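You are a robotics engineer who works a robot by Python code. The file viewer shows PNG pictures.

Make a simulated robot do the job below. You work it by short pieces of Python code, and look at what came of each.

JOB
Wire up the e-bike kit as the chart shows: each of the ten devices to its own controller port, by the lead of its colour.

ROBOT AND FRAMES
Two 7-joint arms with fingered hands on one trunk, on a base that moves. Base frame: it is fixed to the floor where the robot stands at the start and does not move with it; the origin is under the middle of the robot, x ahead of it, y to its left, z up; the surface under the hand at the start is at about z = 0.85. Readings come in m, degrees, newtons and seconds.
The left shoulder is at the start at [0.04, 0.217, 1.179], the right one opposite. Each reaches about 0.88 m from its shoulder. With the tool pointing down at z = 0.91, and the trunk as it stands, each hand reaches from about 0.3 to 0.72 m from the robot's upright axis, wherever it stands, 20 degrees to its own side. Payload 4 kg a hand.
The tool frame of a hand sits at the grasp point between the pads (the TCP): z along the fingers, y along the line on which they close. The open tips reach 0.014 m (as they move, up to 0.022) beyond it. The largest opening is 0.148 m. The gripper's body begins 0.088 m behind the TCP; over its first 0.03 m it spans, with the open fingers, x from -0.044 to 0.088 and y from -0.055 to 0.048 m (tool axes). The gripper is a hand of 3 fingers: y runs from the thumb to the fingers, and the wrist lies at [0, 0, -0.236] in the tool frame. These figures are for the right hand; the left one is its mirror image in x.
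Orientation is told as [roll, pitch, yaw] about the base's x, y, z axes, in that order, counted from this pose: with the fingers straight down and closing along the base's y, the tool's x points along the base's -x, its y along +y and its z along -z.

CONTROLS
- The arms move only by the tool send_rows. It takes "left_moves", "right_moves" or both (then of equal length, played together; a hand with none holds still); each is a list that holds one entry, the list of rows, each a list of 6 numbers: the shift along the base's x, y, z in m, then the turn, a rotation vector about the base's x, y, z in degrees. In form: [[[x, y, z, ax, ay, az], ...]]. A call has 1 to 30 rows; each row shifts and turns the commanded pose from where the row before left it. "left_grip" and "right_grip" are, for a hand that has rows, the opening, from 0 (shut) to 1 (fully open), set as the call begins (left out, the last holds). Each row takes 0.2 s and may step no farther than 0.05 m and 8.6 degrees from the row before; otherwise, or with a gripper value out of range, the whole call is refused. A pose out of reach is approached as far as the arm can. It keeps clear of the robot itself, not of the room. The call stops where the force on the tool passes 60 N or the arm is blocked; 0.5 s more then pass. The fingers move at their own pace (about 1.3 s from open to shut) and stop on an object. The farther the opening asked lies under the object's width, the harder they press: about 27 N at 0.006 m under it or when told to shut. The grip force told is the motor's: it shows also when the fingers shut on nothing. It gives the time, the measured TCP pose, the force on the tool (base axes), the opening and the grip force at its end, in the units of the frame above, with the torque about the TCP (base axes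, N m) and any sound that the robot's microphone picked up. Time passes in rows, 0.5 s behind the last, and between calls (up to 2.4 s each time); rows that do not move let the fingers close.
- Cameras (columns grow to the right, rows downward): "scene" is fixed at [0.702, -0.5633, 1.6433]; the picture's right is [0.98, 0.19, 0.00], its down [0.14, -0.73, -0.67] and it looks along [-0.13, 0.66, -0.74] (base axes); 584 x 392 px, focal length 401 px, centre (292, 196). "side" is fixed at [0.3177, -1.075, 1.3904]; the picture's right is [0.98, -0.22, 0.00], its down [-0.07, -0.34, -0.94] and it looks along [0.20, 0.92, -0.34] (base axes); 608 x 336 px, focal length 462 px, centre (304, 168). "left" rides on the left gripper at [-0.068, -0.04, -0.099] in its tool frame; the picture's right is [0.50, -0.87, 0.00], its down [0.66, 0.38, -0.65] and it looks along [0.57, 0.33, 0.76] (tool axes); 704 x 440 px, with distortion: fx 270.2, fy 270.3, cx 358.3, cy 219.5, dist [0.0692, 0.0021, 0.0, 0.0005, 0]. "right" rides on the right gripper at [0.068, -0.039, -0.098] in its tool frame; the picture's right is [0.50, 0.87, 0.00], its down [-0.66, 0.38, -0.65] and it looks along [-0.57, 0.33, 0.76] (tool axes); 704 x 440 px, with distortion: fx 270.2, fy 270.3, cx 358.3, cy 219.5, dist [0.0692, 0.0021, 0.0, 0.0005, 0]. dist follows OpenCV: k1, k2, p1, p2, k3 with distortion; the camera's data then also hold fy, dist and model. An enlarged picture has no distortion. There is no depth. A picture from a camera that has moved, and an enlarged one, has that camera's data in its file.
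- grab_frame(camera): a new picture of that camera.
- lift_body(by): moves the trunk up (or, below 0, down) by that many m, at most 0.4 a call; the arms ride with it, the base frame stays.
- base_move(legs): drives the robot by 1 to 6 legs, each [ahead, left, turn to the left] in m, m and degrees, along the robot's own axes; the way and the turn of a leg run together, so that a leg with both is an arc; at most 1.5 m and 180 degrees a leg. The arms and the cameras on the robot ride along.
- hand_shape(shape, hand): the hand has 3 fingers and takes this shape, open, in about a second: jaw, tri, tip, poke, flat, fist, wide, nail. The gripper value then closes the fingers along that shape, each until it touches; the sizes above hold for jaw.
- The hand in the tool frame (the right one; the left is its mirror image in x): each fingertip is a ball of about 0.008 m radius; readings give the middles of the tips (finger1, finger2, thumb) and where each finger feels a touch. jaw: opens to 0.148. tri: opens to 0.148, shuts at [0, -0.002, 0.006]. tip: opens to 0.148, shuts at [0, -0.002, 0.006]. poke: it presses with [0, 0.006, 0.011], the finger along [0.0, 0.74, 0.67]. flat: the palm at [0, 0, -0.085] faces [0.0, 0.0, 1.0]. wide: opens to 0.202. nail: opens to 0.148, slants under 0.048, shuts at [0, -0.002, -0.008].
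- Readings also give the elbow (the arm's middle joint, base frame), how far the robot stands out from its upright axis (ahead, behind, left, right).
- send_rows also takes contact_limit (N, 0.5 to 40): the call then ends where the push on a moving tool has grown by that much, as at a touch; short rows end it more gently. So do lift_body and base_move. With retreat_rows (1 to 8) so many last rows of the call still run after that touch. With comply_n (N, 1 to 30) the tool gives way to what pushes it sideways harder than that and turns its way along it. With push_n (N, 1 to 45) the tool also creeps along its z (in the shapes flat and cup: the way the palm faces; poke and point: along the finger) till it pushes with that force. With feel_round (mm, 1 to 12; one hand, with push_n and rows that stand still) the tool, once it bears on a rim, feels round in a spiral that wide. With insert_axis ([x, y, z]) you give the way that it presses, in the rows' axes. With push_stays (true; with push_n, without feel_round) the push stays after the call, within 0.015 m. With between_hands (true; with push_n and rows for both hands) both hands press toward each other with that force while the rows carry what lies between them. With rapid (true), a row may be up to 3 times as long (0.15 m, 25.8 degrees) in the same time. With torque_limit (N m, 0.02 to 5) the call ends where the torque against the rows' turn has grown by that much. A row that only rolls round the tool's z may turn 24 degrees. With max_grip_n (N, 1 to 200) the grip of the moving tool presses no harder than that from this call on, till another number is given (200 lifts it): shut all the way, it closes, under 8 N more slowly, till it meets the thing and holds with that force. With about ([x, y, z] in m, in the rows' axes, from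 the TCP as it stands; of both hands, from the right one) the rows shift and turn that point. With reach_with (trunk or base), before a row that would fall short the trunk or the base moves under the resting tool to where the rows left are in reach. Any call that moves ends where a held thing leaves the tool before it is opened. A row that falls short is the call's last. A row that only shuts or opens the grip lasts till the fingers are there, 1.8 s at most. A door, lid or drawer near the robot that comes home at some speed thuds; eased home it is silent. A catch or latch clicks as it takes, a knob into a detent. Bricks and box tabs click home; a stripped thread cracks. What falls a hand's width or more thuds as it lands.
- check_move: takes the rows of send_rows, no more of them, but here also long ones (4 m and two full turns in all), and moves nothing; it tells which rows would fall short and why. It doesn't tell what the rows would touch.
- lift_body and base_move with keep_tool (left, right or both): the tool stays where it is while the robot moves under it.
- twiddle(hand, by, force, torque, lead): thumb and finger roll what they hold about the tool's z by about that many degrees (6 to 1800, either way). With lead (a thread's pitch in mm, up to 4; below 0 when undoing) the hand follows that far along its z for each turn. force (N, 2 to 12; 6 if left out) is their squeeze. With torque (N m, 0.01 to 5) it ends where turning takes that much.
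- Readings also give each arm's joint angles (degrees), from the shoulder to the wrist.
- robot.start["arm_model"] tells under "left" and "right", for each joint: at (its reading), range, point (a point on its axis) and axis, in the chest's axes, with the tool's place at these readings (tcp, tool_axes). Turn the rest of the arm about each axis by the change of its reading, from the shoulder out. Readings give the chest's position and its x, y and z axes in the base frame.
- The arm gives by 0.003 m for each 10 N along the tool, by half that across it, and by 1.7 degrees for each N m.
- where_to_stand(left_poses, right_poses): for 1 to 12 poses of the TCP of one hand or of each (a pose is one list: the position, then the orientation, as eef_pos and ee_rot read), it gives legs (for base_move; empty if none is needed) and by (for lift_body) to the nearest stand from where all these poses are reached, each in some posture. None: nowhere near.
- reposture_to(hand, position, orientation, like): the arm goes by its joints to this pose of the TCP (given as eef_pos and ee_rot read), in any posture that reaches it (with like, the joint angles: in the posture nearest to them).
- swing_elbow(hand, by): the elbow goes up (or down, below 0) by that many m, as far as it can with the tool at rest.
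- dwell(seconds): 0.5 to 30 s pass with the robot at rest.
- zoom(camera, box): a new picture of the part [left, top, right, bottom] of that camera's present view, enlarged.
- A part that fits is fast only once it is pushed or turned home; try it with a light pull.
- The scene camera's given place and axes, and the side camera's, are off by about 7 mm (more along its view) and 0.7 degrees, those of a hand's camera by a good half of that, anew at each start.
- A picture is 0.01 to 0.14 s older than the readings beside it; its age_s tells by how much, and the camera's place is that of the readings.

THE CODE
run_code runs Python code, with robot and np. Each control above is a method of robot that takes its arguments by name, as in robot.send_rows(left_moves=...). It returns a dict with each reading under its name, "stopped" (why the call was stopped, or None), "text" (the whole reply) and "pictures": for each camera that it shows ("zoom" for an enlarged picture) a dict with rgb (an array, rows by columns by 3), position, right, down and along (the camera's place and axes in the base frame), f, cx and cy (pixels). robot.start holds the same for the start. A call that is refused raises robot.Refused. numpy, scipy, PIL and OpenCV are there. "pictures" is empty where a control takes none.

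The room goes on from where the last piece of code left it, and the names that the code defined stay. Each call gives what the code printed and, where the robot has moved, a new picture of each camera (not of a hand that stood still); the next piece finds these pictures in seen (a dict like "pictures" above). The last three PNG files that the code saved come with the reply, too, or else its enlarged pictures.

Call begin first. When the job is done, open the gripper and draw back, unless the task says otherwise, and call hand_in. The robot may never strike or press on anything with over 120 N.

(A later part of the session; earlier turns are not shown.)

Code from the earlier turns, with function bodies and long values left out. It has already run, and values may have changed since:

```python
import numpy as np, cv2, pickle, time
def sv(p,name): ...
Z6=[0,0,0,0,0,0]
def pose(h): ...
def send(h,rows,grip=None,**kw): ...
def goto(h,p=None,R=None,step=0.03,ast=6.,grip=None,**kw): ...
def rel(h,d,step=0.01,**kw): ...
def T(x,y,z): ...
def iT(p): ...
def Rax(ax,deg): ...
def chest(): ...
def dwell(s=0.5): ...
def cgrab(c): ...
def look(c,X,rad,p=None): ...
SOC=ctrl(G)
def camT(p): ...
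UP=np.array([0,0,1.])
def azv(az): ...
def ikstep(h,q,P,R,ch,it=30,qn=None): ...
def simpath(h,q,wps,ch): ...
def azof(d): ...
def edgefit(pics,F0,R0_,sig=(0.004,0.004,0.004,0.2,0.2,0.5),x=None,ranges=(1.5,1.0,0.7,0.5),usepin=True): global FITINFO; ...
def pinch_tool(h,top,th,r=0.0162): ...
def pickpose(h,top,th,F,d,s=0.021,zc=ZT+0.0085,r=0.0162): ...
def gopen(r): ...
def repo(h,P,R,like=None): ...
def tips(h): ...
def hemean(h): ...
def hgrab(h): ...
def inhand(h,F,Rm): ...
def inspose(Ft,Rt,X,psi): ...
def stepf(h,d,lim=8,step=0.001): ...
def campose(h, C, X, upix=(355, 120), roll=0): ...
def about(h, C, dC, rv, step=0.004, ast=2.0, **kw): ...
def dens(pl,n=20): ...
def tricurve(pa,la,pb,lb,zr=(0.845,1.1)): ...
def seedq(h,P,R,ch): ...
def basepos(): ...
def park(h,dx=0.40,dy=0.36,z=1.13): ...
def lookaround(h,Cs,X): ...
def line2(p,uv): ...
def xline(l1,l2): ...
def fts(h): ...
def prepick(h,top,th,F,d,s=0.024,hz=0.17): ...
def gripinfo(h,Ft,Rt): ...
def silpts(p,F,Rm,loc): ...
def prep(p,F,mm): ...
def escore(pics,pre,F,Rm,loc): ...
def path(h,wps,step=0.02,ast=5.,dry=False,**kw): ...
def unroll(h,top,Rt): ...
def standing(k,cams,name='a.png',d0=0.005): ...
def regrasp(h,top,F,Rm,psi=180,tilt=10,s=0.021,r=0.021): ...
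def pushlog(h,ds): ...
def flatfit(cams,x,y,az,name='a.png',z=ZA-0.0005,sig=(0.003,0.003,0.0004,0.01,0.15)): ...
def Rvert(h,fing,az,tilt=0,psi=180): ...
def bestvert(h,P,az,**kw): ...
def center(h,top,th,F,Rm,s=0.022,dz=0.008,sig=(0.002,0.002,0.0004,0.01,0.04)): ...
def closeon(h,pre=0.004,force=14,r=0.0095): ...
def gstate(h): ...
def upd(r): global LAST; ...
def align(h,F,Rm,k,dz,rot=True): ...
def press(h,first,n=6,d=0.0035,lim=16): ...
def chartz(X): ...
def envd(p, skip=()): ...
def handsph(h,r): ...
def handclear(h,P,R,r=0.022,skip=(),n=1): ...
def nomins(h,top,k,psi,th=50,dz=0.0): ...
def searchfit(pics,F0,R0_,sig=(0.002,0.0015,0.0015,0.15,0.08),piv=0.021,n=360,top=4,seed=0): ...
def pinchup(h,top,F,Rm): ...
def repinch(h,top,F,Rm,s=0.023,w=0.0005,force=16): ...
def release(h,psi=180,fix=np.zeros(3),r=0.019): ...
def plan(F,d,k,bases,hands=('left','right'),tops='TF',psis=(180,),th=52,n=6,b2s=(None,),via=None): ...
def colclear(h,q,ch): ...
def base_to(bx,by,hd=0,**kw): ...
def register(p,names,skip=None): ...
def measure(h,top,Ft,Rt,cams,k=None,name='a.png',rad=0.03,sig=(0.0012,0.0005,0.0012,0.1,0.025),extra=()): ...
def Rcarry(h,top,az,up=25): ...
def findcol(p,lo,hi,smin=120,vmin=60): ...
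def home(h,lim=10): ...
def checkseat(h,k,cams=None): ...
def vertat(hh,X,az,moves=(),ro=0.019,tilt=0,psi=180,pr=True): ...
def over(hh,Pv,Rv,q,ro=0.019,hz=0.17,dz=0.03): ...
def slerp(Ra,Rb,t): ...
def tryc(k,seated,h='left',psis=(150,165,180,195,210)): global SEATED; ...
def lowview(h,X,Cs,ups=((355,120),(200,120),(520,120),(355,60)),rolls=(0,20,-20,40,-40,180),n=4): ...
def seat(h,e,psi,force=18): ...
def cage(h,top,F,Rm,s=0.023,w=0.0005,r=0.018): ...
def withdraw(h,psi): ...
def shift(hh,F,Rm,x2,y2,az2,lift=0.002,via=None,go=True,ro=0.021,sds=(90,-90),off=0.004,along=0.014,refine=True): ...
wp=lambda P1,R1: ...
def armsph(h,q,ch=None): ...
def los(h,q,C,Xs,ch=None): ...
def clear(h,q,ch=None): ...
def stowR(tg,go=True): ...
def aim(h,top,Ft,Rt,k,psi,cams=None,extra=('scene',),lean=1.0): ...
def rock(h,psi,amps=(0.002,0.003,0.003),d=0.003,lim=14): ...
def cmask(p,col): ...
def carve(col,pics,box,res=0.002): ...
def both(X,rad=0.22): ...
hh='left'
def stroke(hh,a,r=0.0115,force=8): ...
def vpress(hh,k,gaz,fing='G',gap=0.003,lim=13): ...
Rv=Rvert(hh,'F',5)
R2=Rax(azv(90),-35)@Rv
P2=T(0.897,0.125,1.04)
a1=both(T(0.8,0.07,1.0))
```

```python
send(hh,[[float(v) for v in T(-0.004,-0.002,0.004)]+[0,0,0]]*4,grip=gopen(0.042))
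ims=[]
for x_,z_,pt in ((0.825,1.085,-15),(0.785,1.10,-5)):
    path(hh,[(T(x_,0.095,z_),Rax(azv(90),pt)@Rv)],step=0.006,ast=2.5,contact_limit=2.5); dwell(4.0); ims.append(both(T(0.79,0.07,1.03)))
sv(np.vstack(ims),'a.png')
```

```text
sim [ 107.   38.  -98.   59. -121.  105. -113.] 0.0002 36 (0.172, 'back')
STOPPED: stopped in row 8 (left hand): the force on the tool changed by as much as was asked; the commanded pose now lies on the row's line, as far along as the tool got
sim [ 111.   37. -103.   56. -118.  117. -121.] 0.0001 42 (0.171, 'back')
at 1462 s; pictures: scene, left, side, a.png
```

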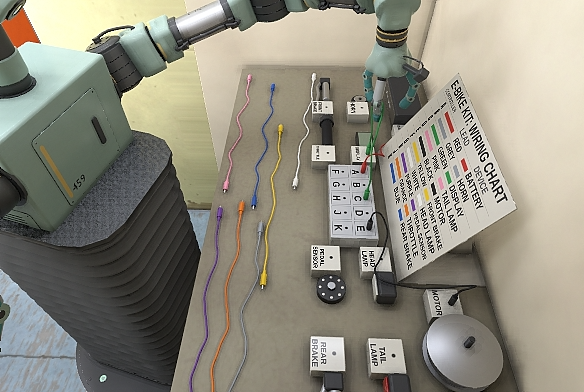

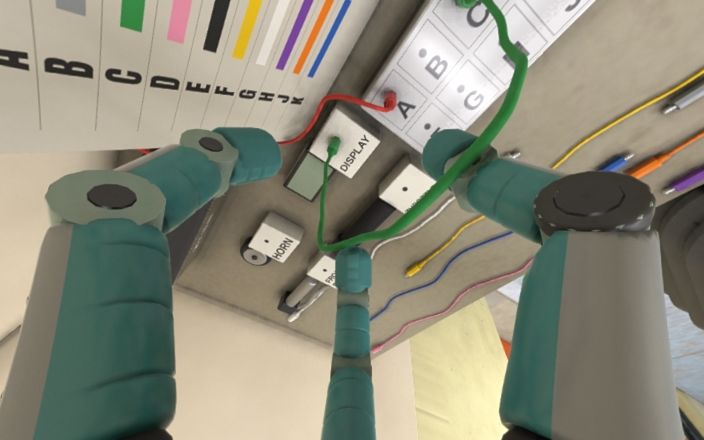

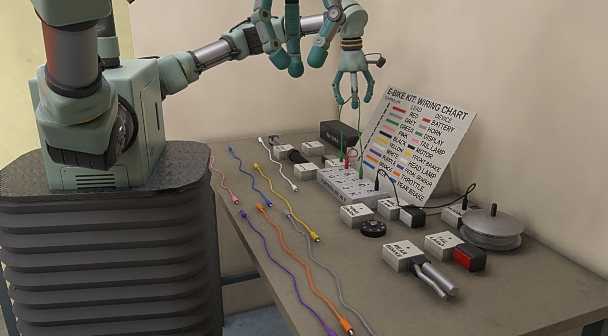

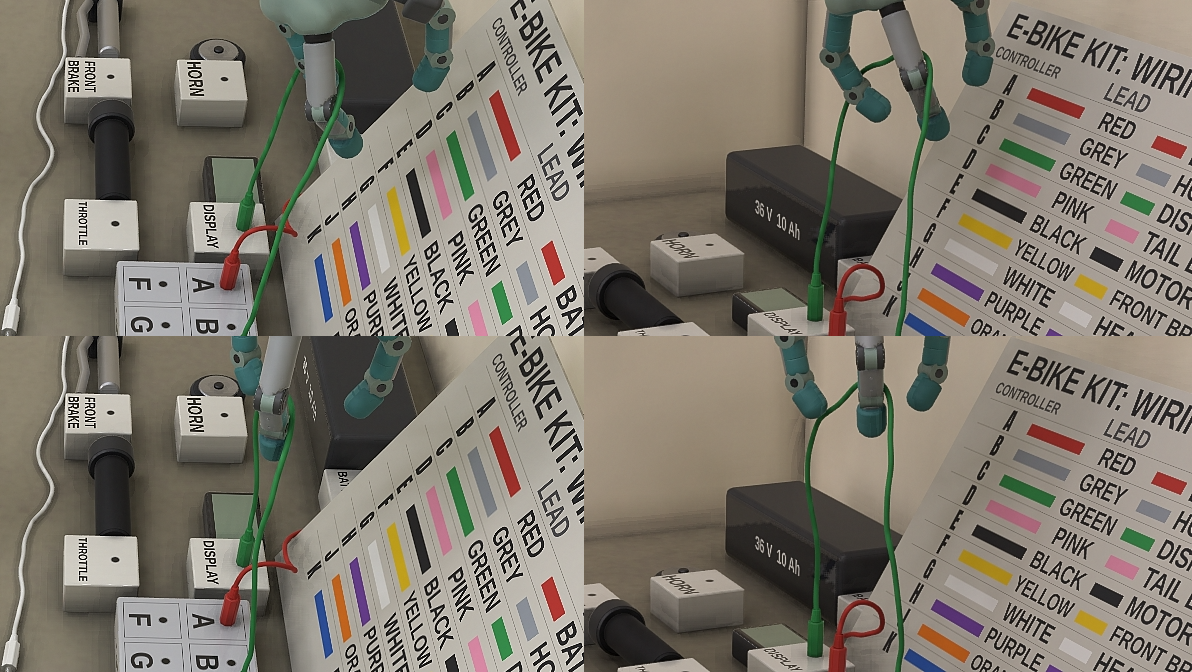

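```python
send(hh,[Z6]*3,grip=gopen(0.06))
r=rel(hh,T(-0.01,0,0.06),step=0.008,contact_limit=3); dwell(6.0)
sv(both(T(0.74,0.07,1.0)),'a.png')
for fing in 'TFG':
  for az in (-20,):
    Rv=Rvert(hh,fing,az-35); Pv=SOC['C']+0.026*UP; q=seedq(hh,Pv,Rv,chest())
    if q is None: print(fing,az,'none'); continue
    o,w,mm,_=simpath(hh,q,[(Pv,Rax(UP,70)@Rv)],chest())
    hc=min(handclear(hh,Pv,Rax(UP,a)@Rv,0.018,skip=('plugC','ctrl')) for a in (0,25,50,70))
    print(fing,az,q.round(0),o[-1],w,mm,hc,clear(hh,q))
```

```text
T -20 [  87.   30.  -89.   62. -126.  107.  -43.] [  84.   30.  -83.   62. -132.  111.   25.] 0.0001 32 (0.0358, 'f2k2', 'plugA') (0.117, 'cableC')
F -20 [  98.   28. -113.   62. -101.   91. -157.] [  96.   29. -108.   62. -106.   94.  -88.] 0.0001 24 (0.0358, 'f1k2', 'plugA') (0.117, 'cableC')
G -20 [  86.   30.  -87.   62. -128.  108.   77.] [  84.   30.  -81.   62. -134.  112.  144.] 0.0001 28 (0.0358, 'Tk2', 'plugA') (0.117, 'cableC')
at 1472 s; pictures: scene, left, side, a.png
```

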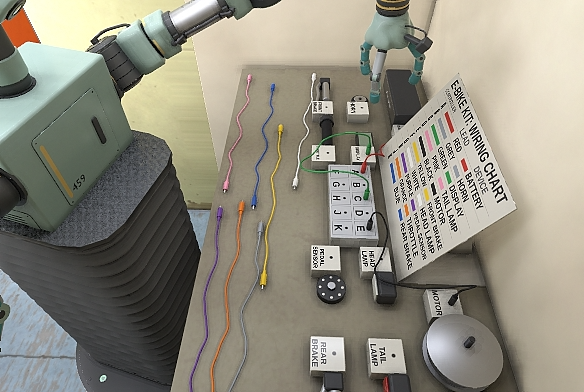

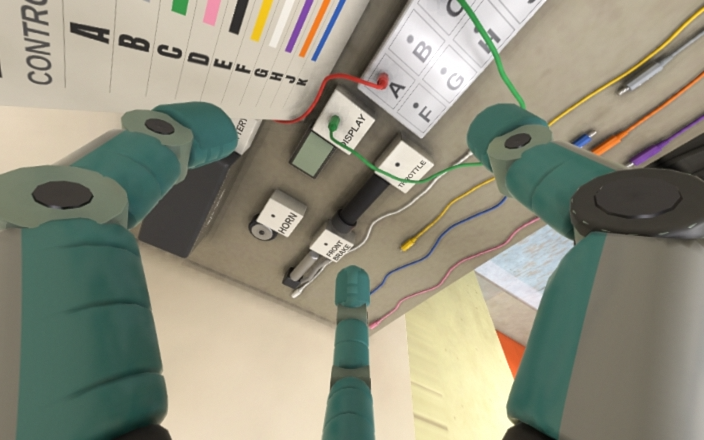

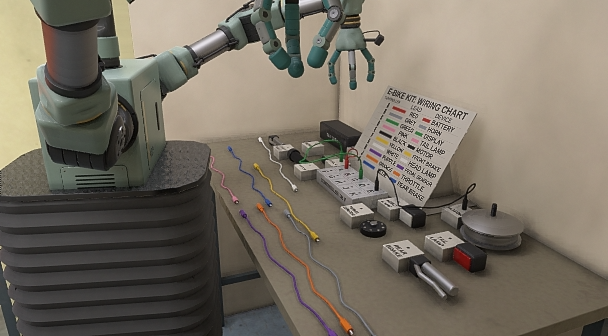

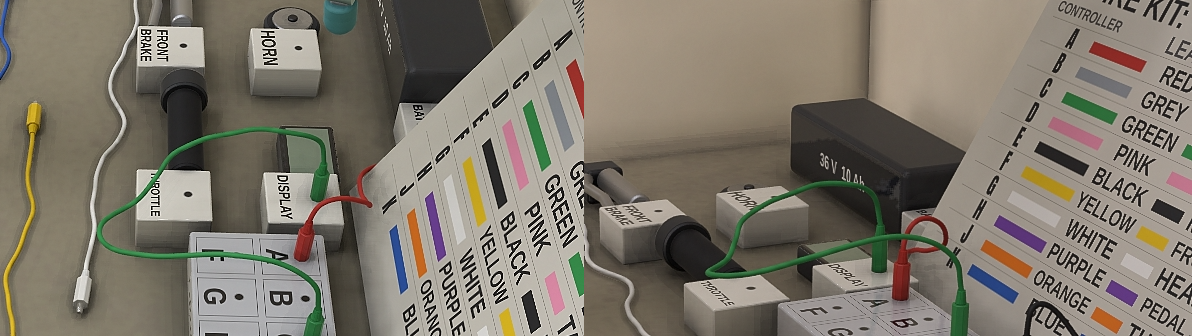

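```python
def turnplug(hh,k,gaz,angs,fing='G',drift=0):
    X=SOC[k]; Rv=Rvert(hh,fing,gaz); Pv=X+0.027*UP; q=seedq(hh,Pv,Rv,chest())
    P0=pose(hh)[0]
    if P0[2]<1.03: goto(hh,np.r_[P0[:2],1.04])
    send(hh,[Z6],grip=gopen(0.021))
    q2,e_=ikstep(hh,q,Pv+0.14*UP,Rv,chest()); repo(hh,Pv+0.14*UP,Rv,q2)
    assert path(hh,[(Pv+0.03*UP,Rv)],step=0.008,contact_limit=3); dwell()
    p,Pc,Rc=hgrab(hh); off=Pc-pose(hh)[0]; Pv=Pv-off*np.array([1,1,0])
    assert path(hh,[(Pv,Rv)],step=0.004,contact_limit=3)
    for i,a in enumerate(angs):
        goto(hh,Pv,Rax(UP,drift*i-a/2)@Rv,ast=7)
        send(hh,[Z6]*4,grip=gopen(0.0115),max_grip_n=10)
        n=int(np.ceil(abs(a)/7)); rr=send(hh,[[0,0,-0.002/n,0,0,a/n]]*n+[Z6]*2); print('F',rr[hh+'_force'],rr.get(hh+'_torque'),rr.get(hh+'_touch') is not None)
        if i==len(angs)-1:
            send(hh,[Z6]*2,grip=gopen(0.0098),max_grip_n=16)
            for j in range(3):
                rr=send(hh,[[0,0,-0.001,0,0,0]]*2+[Z6])
                if rr[hh+'_force'][2]>8: break
            print('pressed',rr[hh+'_force']); send(hh,[[0,0,0.001,0,0,0]]*2)
        send(hh,[Z6]*3,grip=gopen(0.0195))
    goto(hh,Pv,Rax(UP,drift*len(angs))@Rv,ast=7,grip=gopen(0.025))
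    r=rel(hh,[0,0,0.13],step=0.006,contact_limit=3); dwell(3.0)
turnplug(hh,'DISP',-15,[-70,-70],drift=-10)
a1=both(T(0.72,0.07,0.97)); checkseat(hh,'DISP',['scene','side']); sv(a1,'b.png')
```

```text
sim [  89.   44.  -87.   56. -128.  111.   95.] 0.0001 35 (0.13, 'chart')
sim [  85.   44.  -86.   56. -127.  107.   97.] 0.0 36 (0.113, 'chart')
F [-2.5, 2.0, 2.9] [0.04, 0.01, 0.06] True
F [-3.5, 2.4, 4.3] [0.08, 0.03, 0.08] True
pressed [-2.8, 3.0, 9.0]
goto left err [ 0.001  -0.0017 -0.0039] 0.1
DISP face-hole mm [0.5 0.2 1. ] d [-0.065  0.012 -0.998] 181 [96, 107]
at 1520 s; pictures: scene, left, side, a.png, b.png
```

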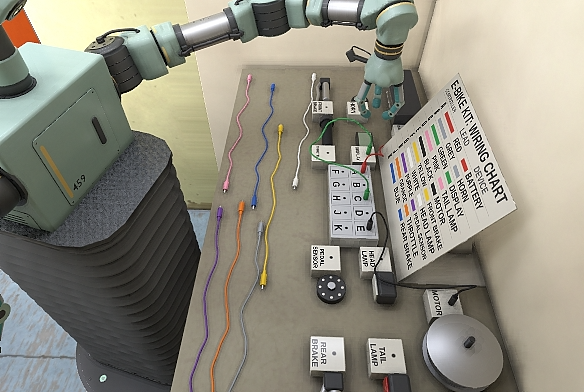

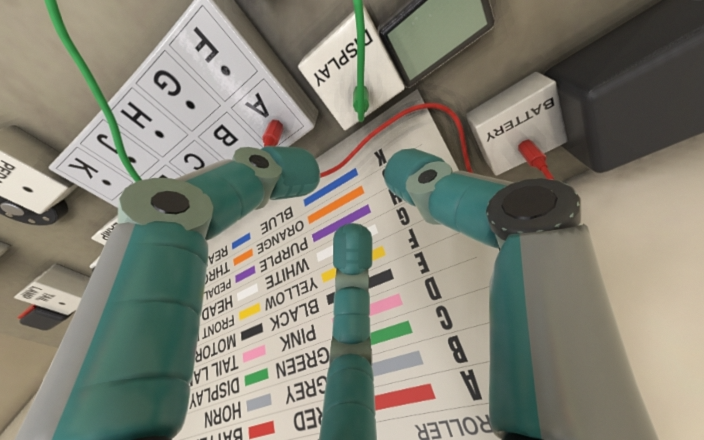

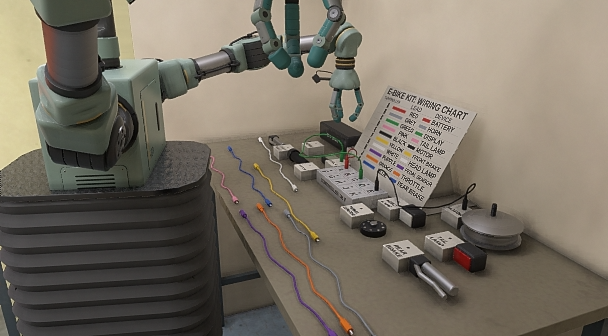

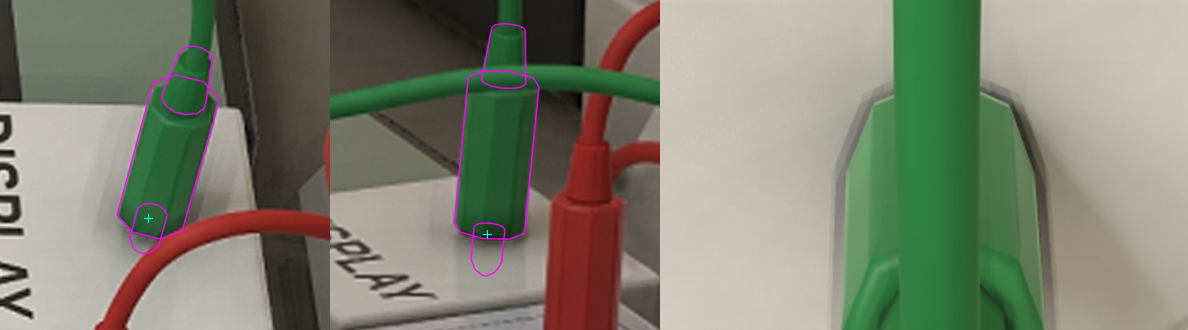

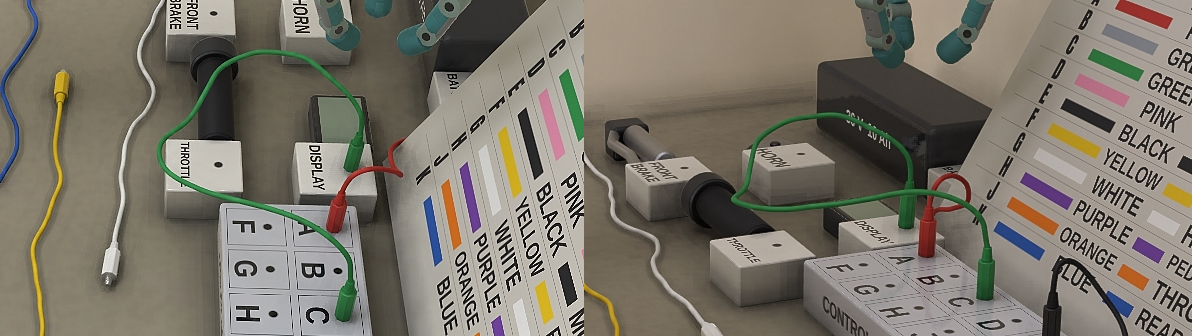

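```python
turnplug(hh,'C',-25,[70,70],drift=15)
a1=both(T(0.72,0.07,0.97)); checkseat(hh,'C',['scene','side']); sv(a1,'b.png')
```

```text
sim [  89.   30.  -88.   62. -128.  112.  105.] 0.0001 36 (0.142, 'cableC')
sim [  86.   30.  -87.   62. -128.  109.  106.] 0.0 35 (0.115, 'cableC')
F [-0.3, -0.3, 2.6] [0.01, 0.0, -0.01] True
F [0.5, -0.7, 1.7] [0.0, -0.01, -0.02] True
pressed [0.8, 0.2, 10.8]
goto left err [-0.0008  0.0022 -0.0037] 0.3
C face-hole mm [ 0.   0.3 -0.4] d [ 0.031 -0.005 -0.999] 198 [92, 117]
at 1563 s; pictures: scene, left, side, a.png, b.png
```

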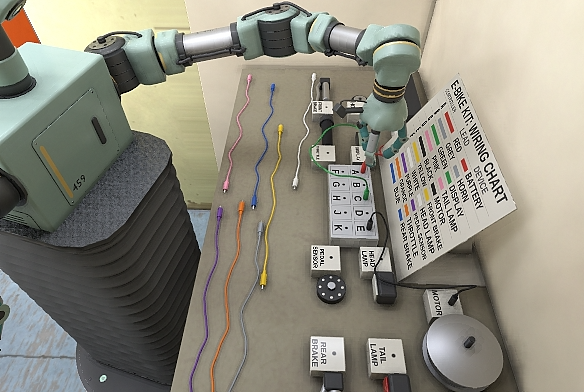

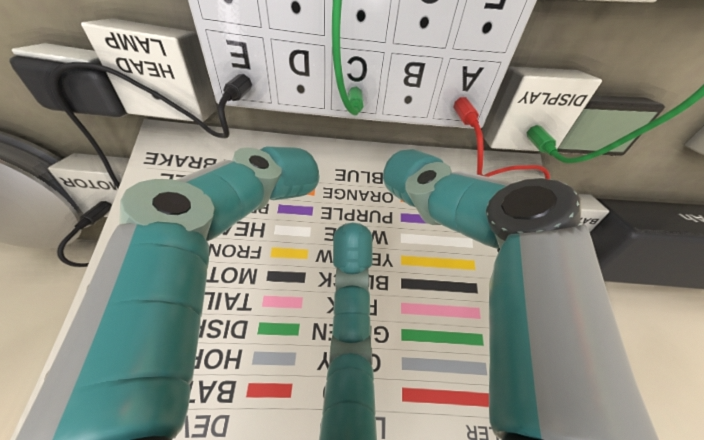

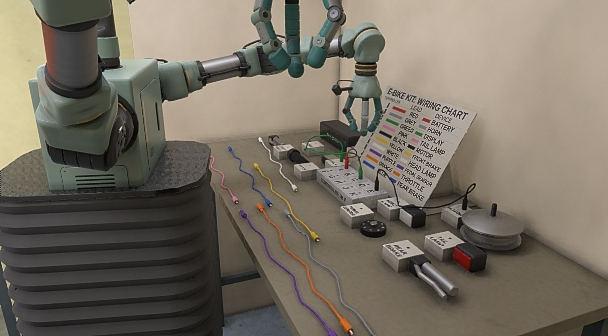

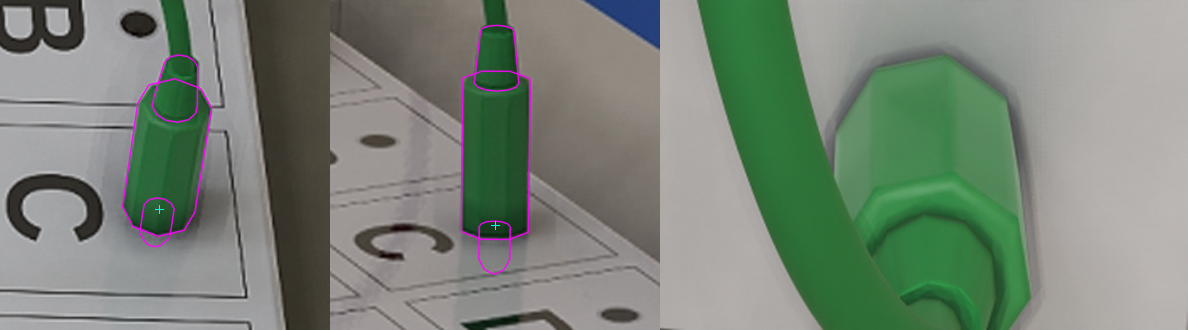

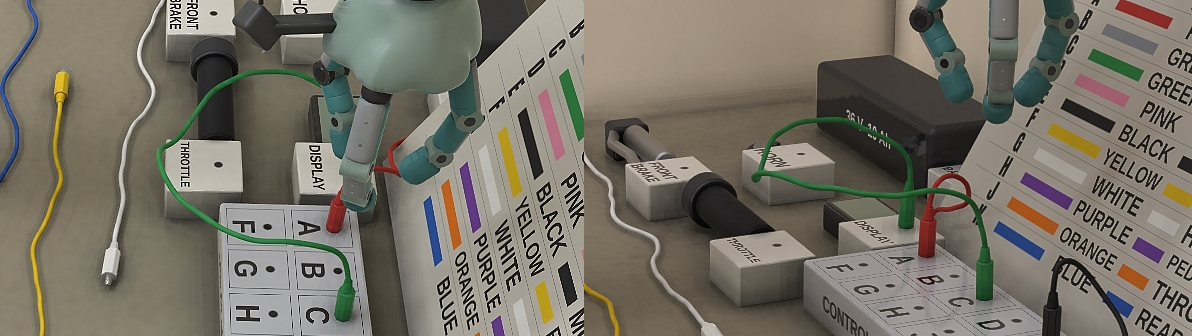

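```python
Rv=Rvert(hh,'F',5); Pv=T(0.625,0.07,0.99); q=seedq(hh,Pv,Rv,chest())
goto(hh,pose(hh)[0]+T(-0.01,0,0.06)); send(hh,[Z6],grip=gopen(0.028))
q2,e_=ikstep(hh,q,Pv+0.1*UP,Rv,chest()); repo(hh,Pv+0.1*UP,Rv,q2); dwell(2.0)
pl=cgrab(hh); pa=look('scene',T(0.66,0.08,0.97),0.16); pb=look('side',T(0.66,0.08,0.97),0.16)
G=carve('green',[pl,pa,pb],[(0.57,0.70),(-0.03,0.2),(0.92,1.06)],res=0.0014)
for y in np.arange(-0.02,0.2,0.014):
    grp=G[np.abs(G[:,1]-y)<0.002]
    if len(grp): print(round(y,3),grp.mean(0).round(3),grp.std(0).round(3),len(grp))
print(iT(tips(hh))); sv(np.hstack([pa['rgb'][28:364],pb['rgb']]),'a.png')
```

```text
0.008 [0.647 0.009 0.982] [0.    0.    0.001] 2
0.022 [0.637 0.022 0.981] [0.001 0.001 0.001] 22
0.036 [0.629 0.036 0.985] [0.001 0.001 0.009] 19
0.05 [0.624 0.049 0.989] [0.002 0.001 0.012] 21
0.064 [0.622 0.064 0.984] [0.001 0.001 0.005] 24
0.078 [0.622 0.078 0.976] [0.001 0.001 0.004] 36
0.092 [0.625 0.092 0.969] [0.001 0.001 0.002] 18
0.106 [0.634 0.106 0.966] [0.003 0.001 0.005] 37
0.12 [0.641 0.12  0.963] [0.002 0.001 0.005] 67
0.134 [0.641 0.132 0.951] [0. 0. 0.] 1
[[0.6545 0.0724 1.0843]
 [0.6114 0.0923 1.0841]
 [0.6153 0.0442 1.084 ]]
at 1573 s; pictures: scene, left, side, a.png
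```

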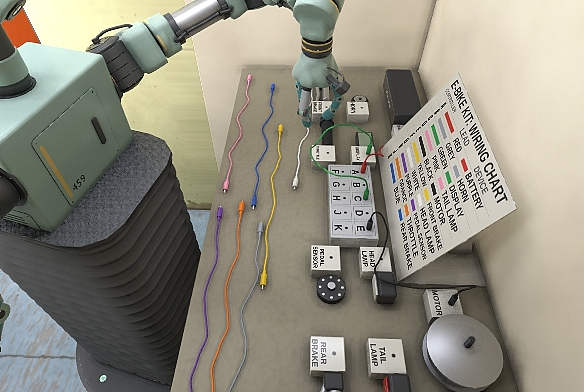

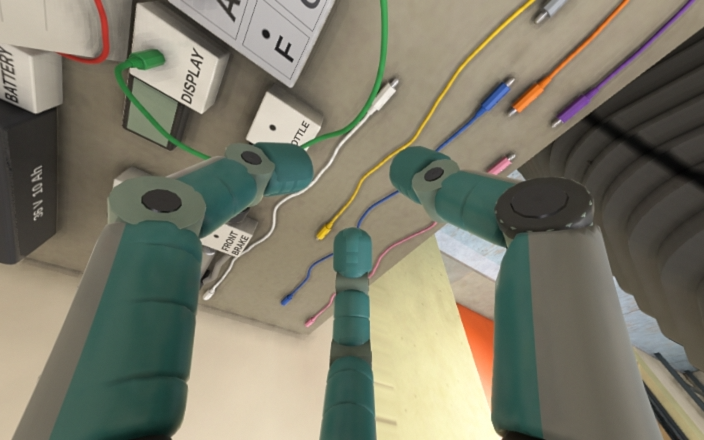

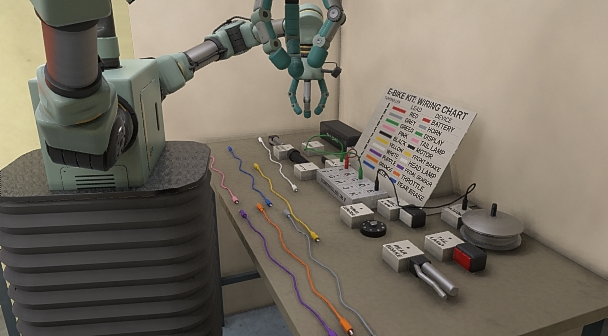

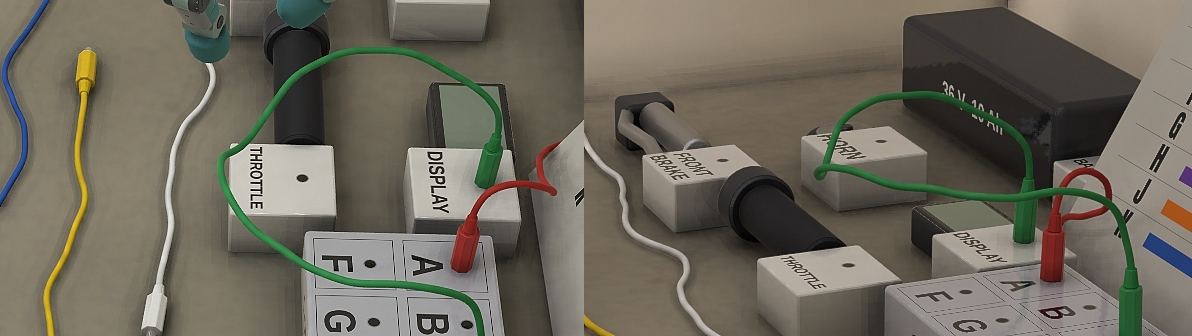

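```python
assert path(hh,[(T(0.621,0.07,0.964),Rv)],step=0.008,contact_limit=3)
r=send(hh,[Z6]*5,grip=gopen(0.0088),max_grip_n=6)
w_=[(T(0.63,0.07,1.02),Rv),(T(0.68,0.072,1.078),Rax(azv(90),-8)@Rv),(T(0.772,0.075,1.108),Rax(azv(90),-20)@Rv),(T(0.85,0.078,1.09),Rax(azv(90),-28)@Rv),(T(0.882,0.08,1.068),Rax(azv(90),-28)@Rv)]
assert path(hh,w_,step=0.008,ast=3,contact_limit=3); print(dwell(2.0)[hh+'_mean force']); a1=both(T(0.8,0.07,1.01))
send(hh,[Z6]*2+[[float(v) for v in T(-0.005,0,0.001)]+[0,0,0]]*6,grip=gopen(0.03)); dwell(5.0)
sv(np.vstack([a1,both(T(0.8,0.07,1.01))]),'a.png')
```

```text
sim [  97.   54.  -96.  107. -120.  107.  -81.] 0.0 37 (0.2, 'cableA')
sim [ 102.   36.  -96.   58. -124.   88. -103.] 0.0 37 (0.164, 'back')
[-0.41, -0.11, -0.01]
at 1607 s; pictures: scene, left, side, a.png
```

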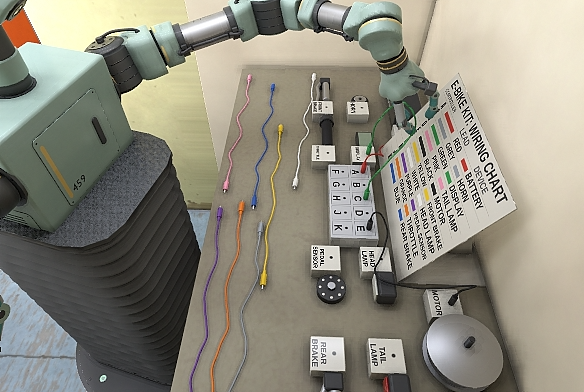

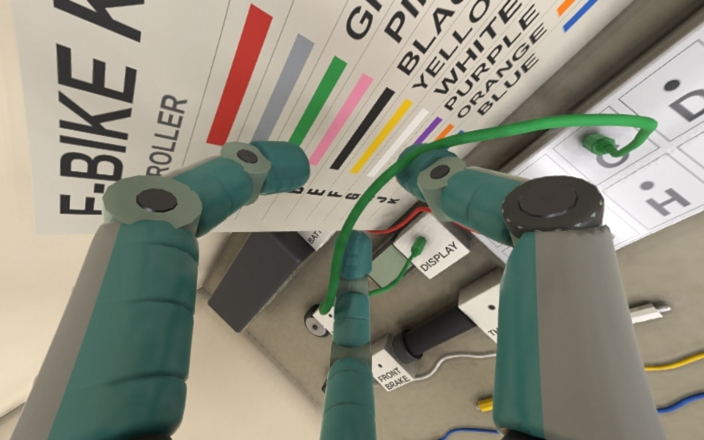

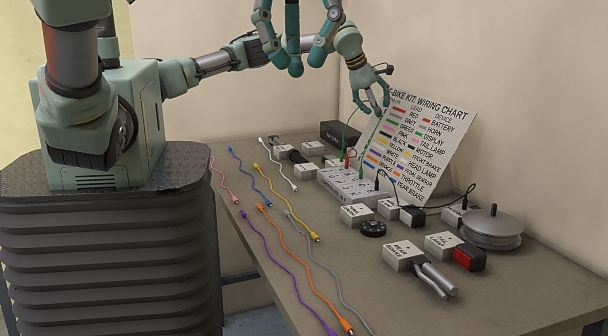

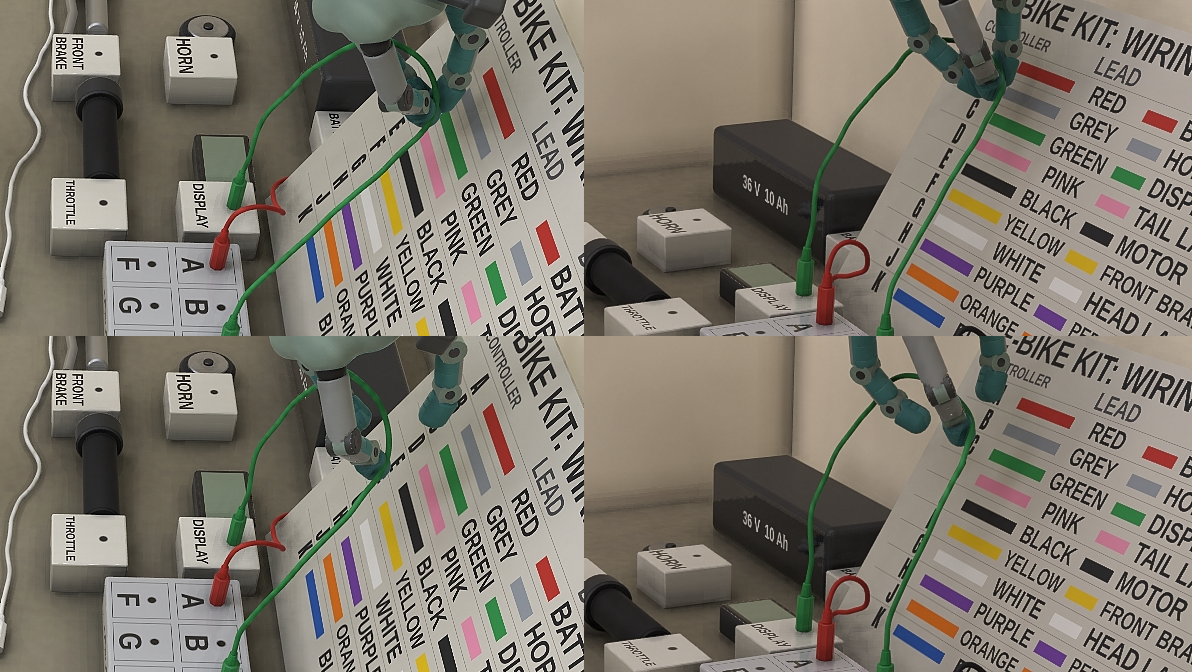

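```python
path(hh,[(T(0.835,0.08,1.085),Rax(azv(90),-15)@Rv)],step=0.006,ast=2.5,contact_limit=3)
send(hh,[Z6]*3,grip=gopen(0.055)); dwell(2.0)
r=rel(hh,T(-0.01,0,0.08),step=0.008,contact_limit=3); dwell(8.0)
sv(both(T(0.76,0.07,1.0)),'a.png')
```

```text
sim [ 106.   35.  -98.   54. -121.  104. -115.] 0.0001 39 (0.161, 'back')
at 1624 s; pictures: scene, left, side, a.png
```

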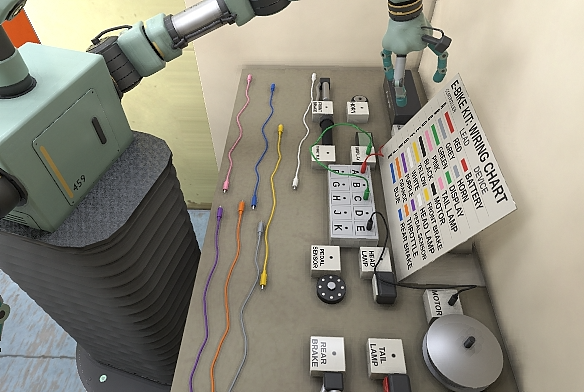

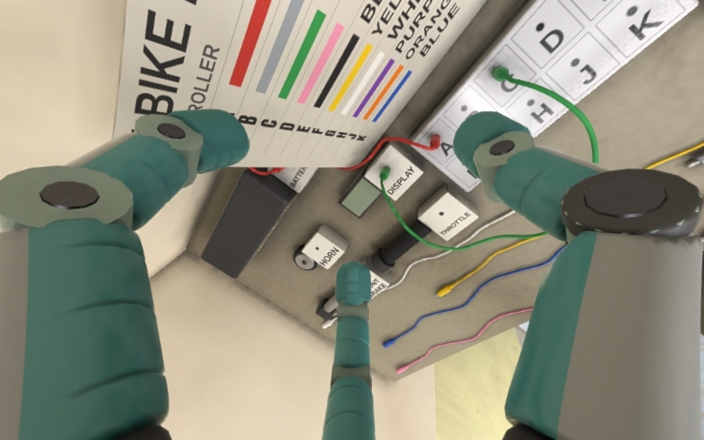

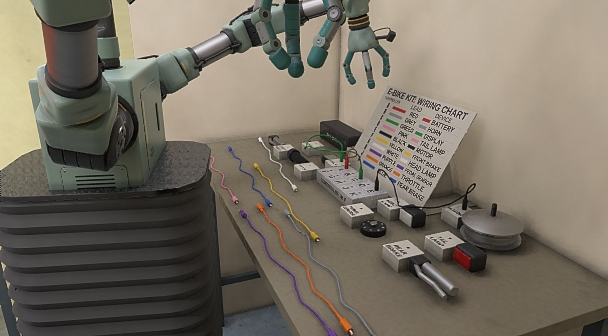

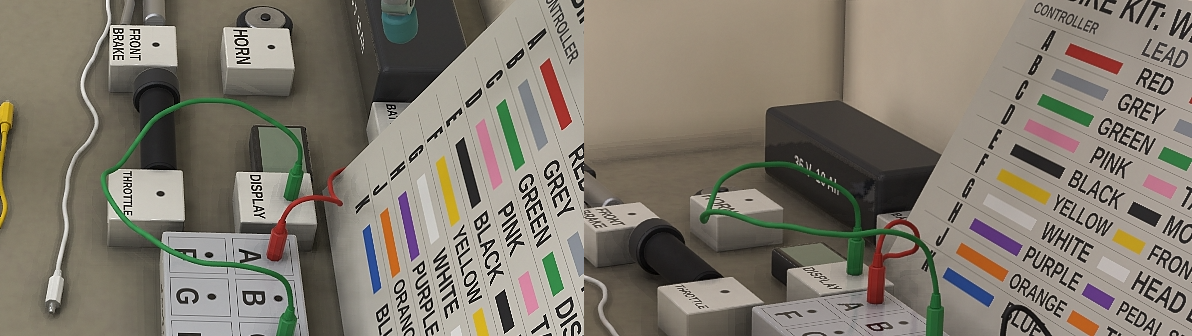

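```python
goto(hh,pose(hh)[0]+T(-0.05,-0.03,0))
turnplug(hh,'C',0,[70,70],drift=10)
a1=both(T(0.72,0.05,0.98)); checkseat(hh,'C',['scene','side']); sv(a1,'b.png')
```

```text
sim [  93.   30.  -95.   62. -120.  107.  132.] 0.0001 40 (0.148, 'cableC')
sim [  90.   30.  -94.   62. -121.  104.  134.] 0.0 38 (0.122, 'cableC')
F [0.7, 1.8, 2.5] [0.01, -0.03, -0.03] True
F [-0.6, 1.1, 1.6] [0.01, 0.03, -0.03] True
pressed [-1.0, 0.0, 10.2]
goto left err [-0.0003 -0.0015 -0.0037] 0.1
C face-hole mm [ 0.2  0.1 -0.3] d [-0.012  0.059 -0.998] 193 [85, 113]
at 1672 s; pictures: scene, left, side, a.png, b.png
```

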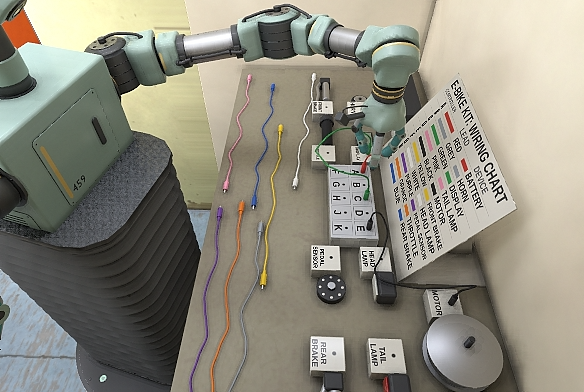

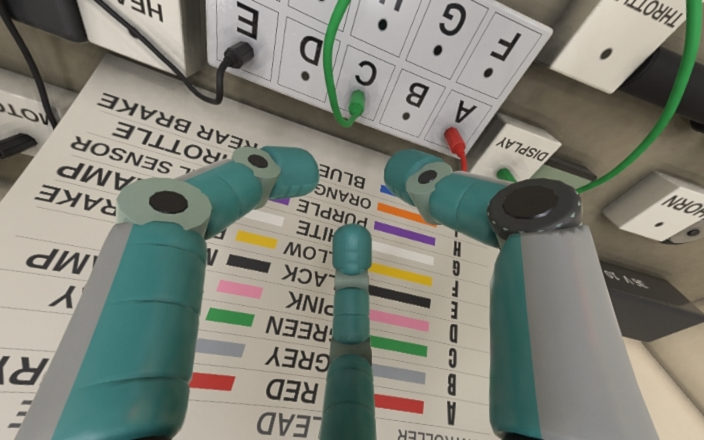

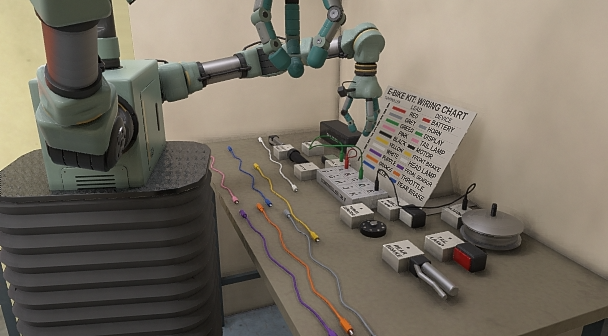

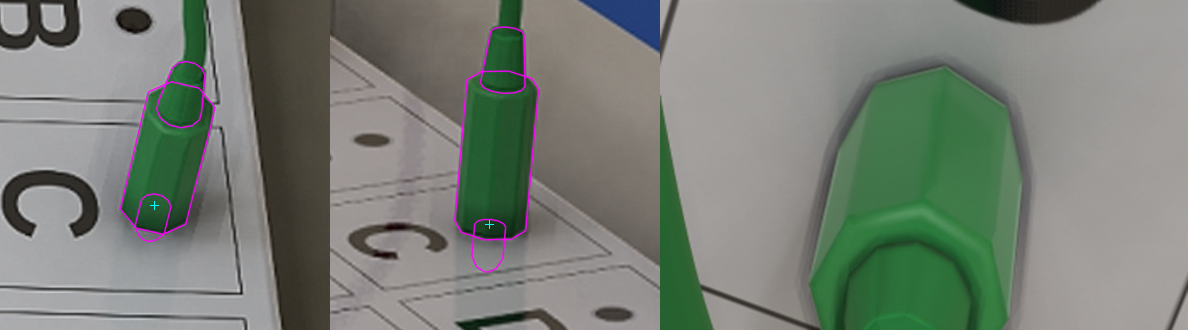

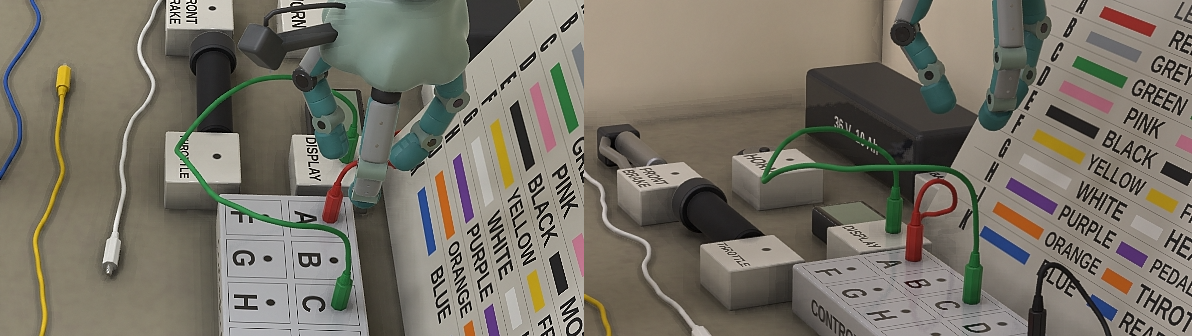

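```python
goto(hh,pose(hh)[0]+T(0,0,0.04))
turnplug(hh,'DISP',-25,[-70,-70],drift=-10)
a1=both(T(0.72,0.07,0.99)); checkseat(hh,'DISP',['scene','side']); sv(a1,'b.png')
```

```text
sim [  91.   44.  -92.   56. -123.  108.   87.] 0.0001 40 (0.129, 'chart')
sim [  86.   45.  -88.   56. -125.  106.   88.] 0.0 38 (0.114, 'chart')
F [-1.2, 1.4, 2.2] [0.01, 0.06, 0.01] True
F [-0.8, 0.1, 2.6] [0.02, 0.03, 0.05] True
pressed [0.1, 1.1, 8.5]
goto left err [-0.0019 -0.0009 -0.0034] 0.4
STOPPED: stopped in row 19 (left hand): the force on the tool changed by as much as was asked; the commanded pose now lies on the row's line, as far along as the tool got
DISP face-hole mm [0.  0.5 0.2] d [ 0.06  -0.02  -0.998] 197 [98, 115]
at 1717 s; pictures: scene, left, side, a.png, b.png
```

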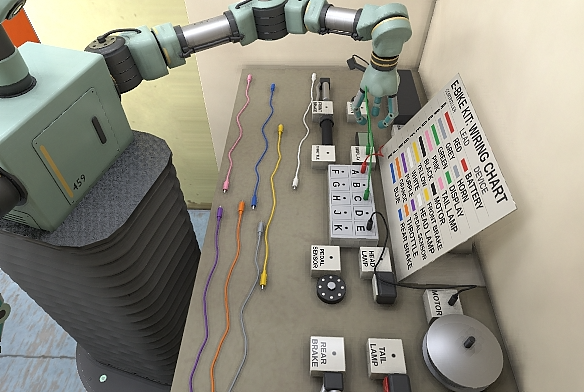

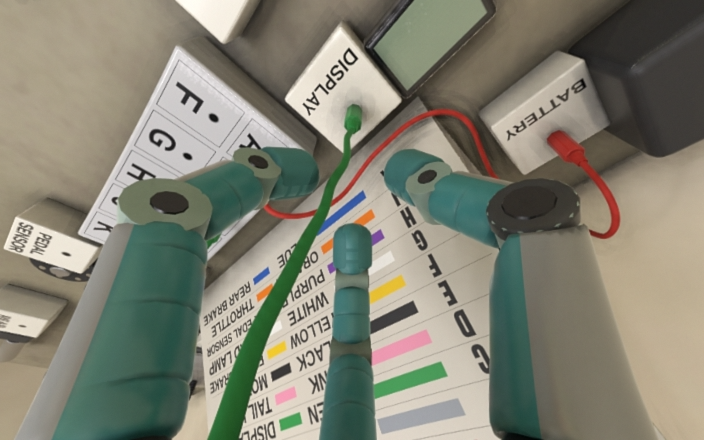

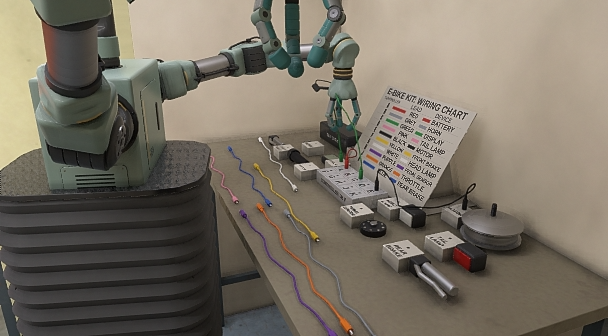

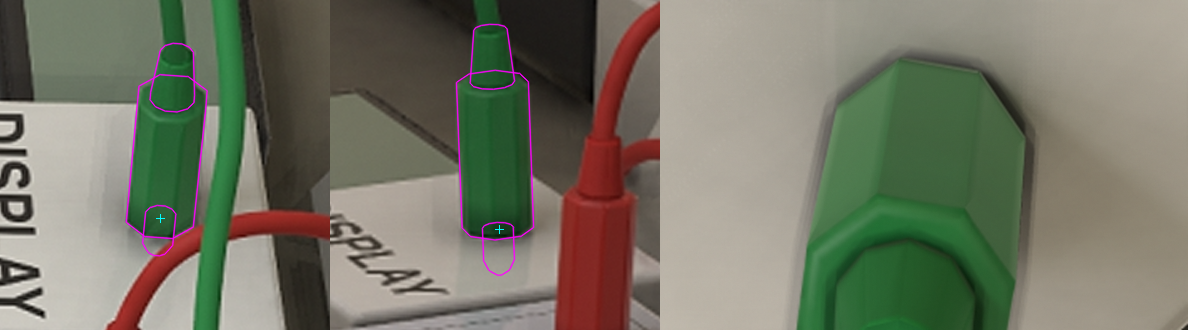

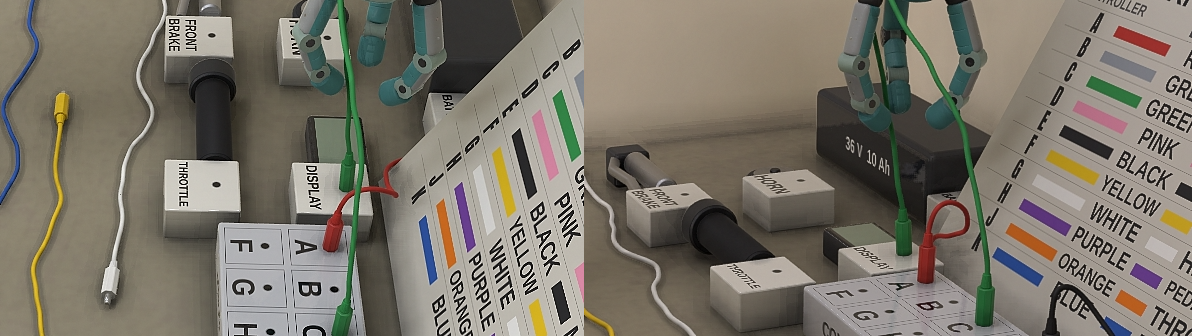

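```python
print(dwell()[hh+'_mean force']); rel(hh,[0,0,-0.02],step=0.01); print(dwell()[hh+'_mean force']); P,R=pose(hh); print(iT(P),iT(tips(hh)))
sv(np.vstack([both(P+0.06*UP,0.11),both(T(0.76,0.08,1.0),0.24)]),'a.png')
```

```text
[0.11, -0.14, -0.72]
[-0.41, -0.3, -0.12]
[0.7811 0.1666 0.9868] [[0.7564 0.1592 0.9809]
 [0.7996 0.1496 0.9805]
 [0.7874 0.1906 0.9813]]
at 1719 s; pictures: scene, left, side, a.png
```

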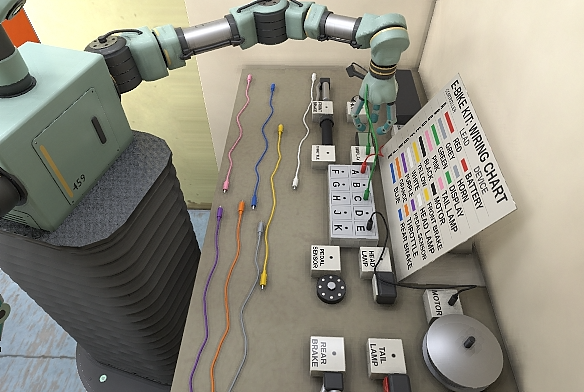

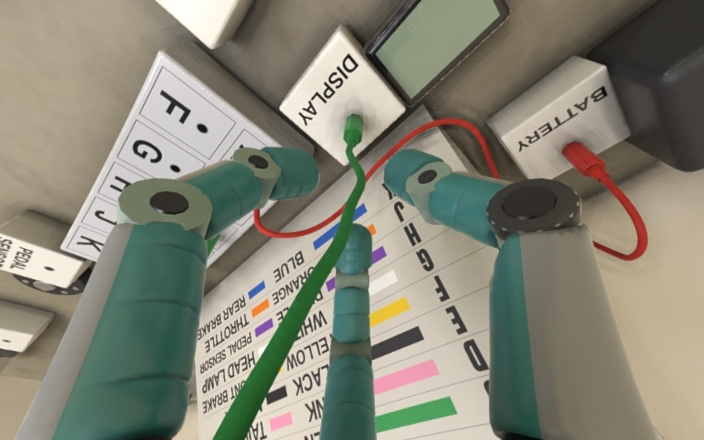

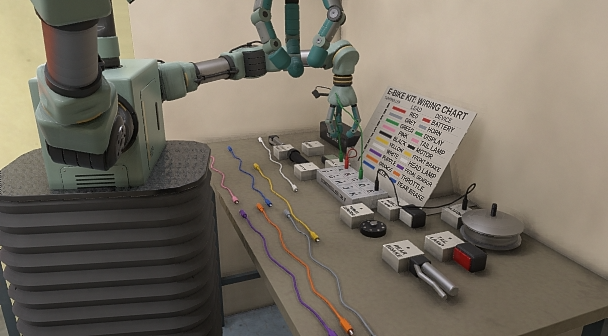

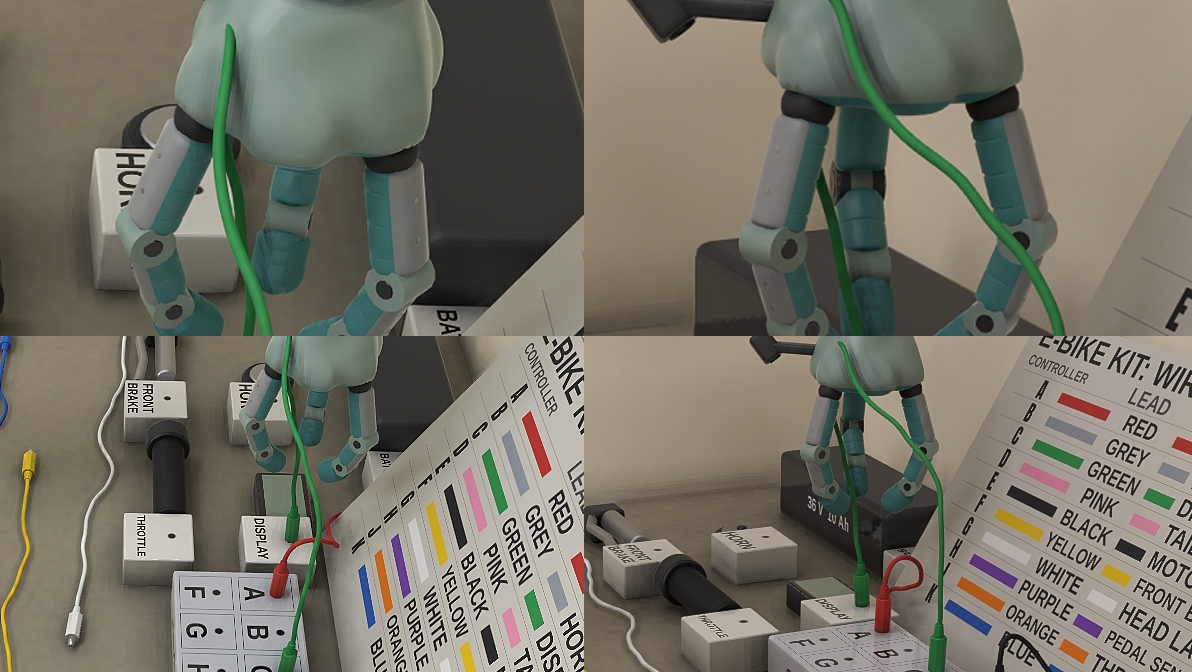

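```python
P,R=pose(hh)
assert path(hh,[(P-0.02*UP,Rax(UP,60)@R)],step=0.006,ast=4,contact_limit=3); dwell(2.0); a1=both(T(0.77,0.12,1.03),0.2)
P,R=pose(hh); print(path(hh,[(P+T(0.005,0.05,0.0),R)],step=0.005,contact_limit=3)); print(dwell(3.0)[hh+'_mean force'])
sv(np.vstack([a1,both(T(0.77,0.12,1.03),0.2)]),'a.png')
```

```text
sim [  91.   44.  -88.   56. -129.  114.  124.] 0.0001 35 (0.138, 'chart')
sim [  92.   47.  -89.   50. -129.  114.  116.] 0.0 34 (0.138, 'chart')
True
[0.0, -0.55, -0.12]
at 1730 s; pictures: scene, left, side, a.png
```

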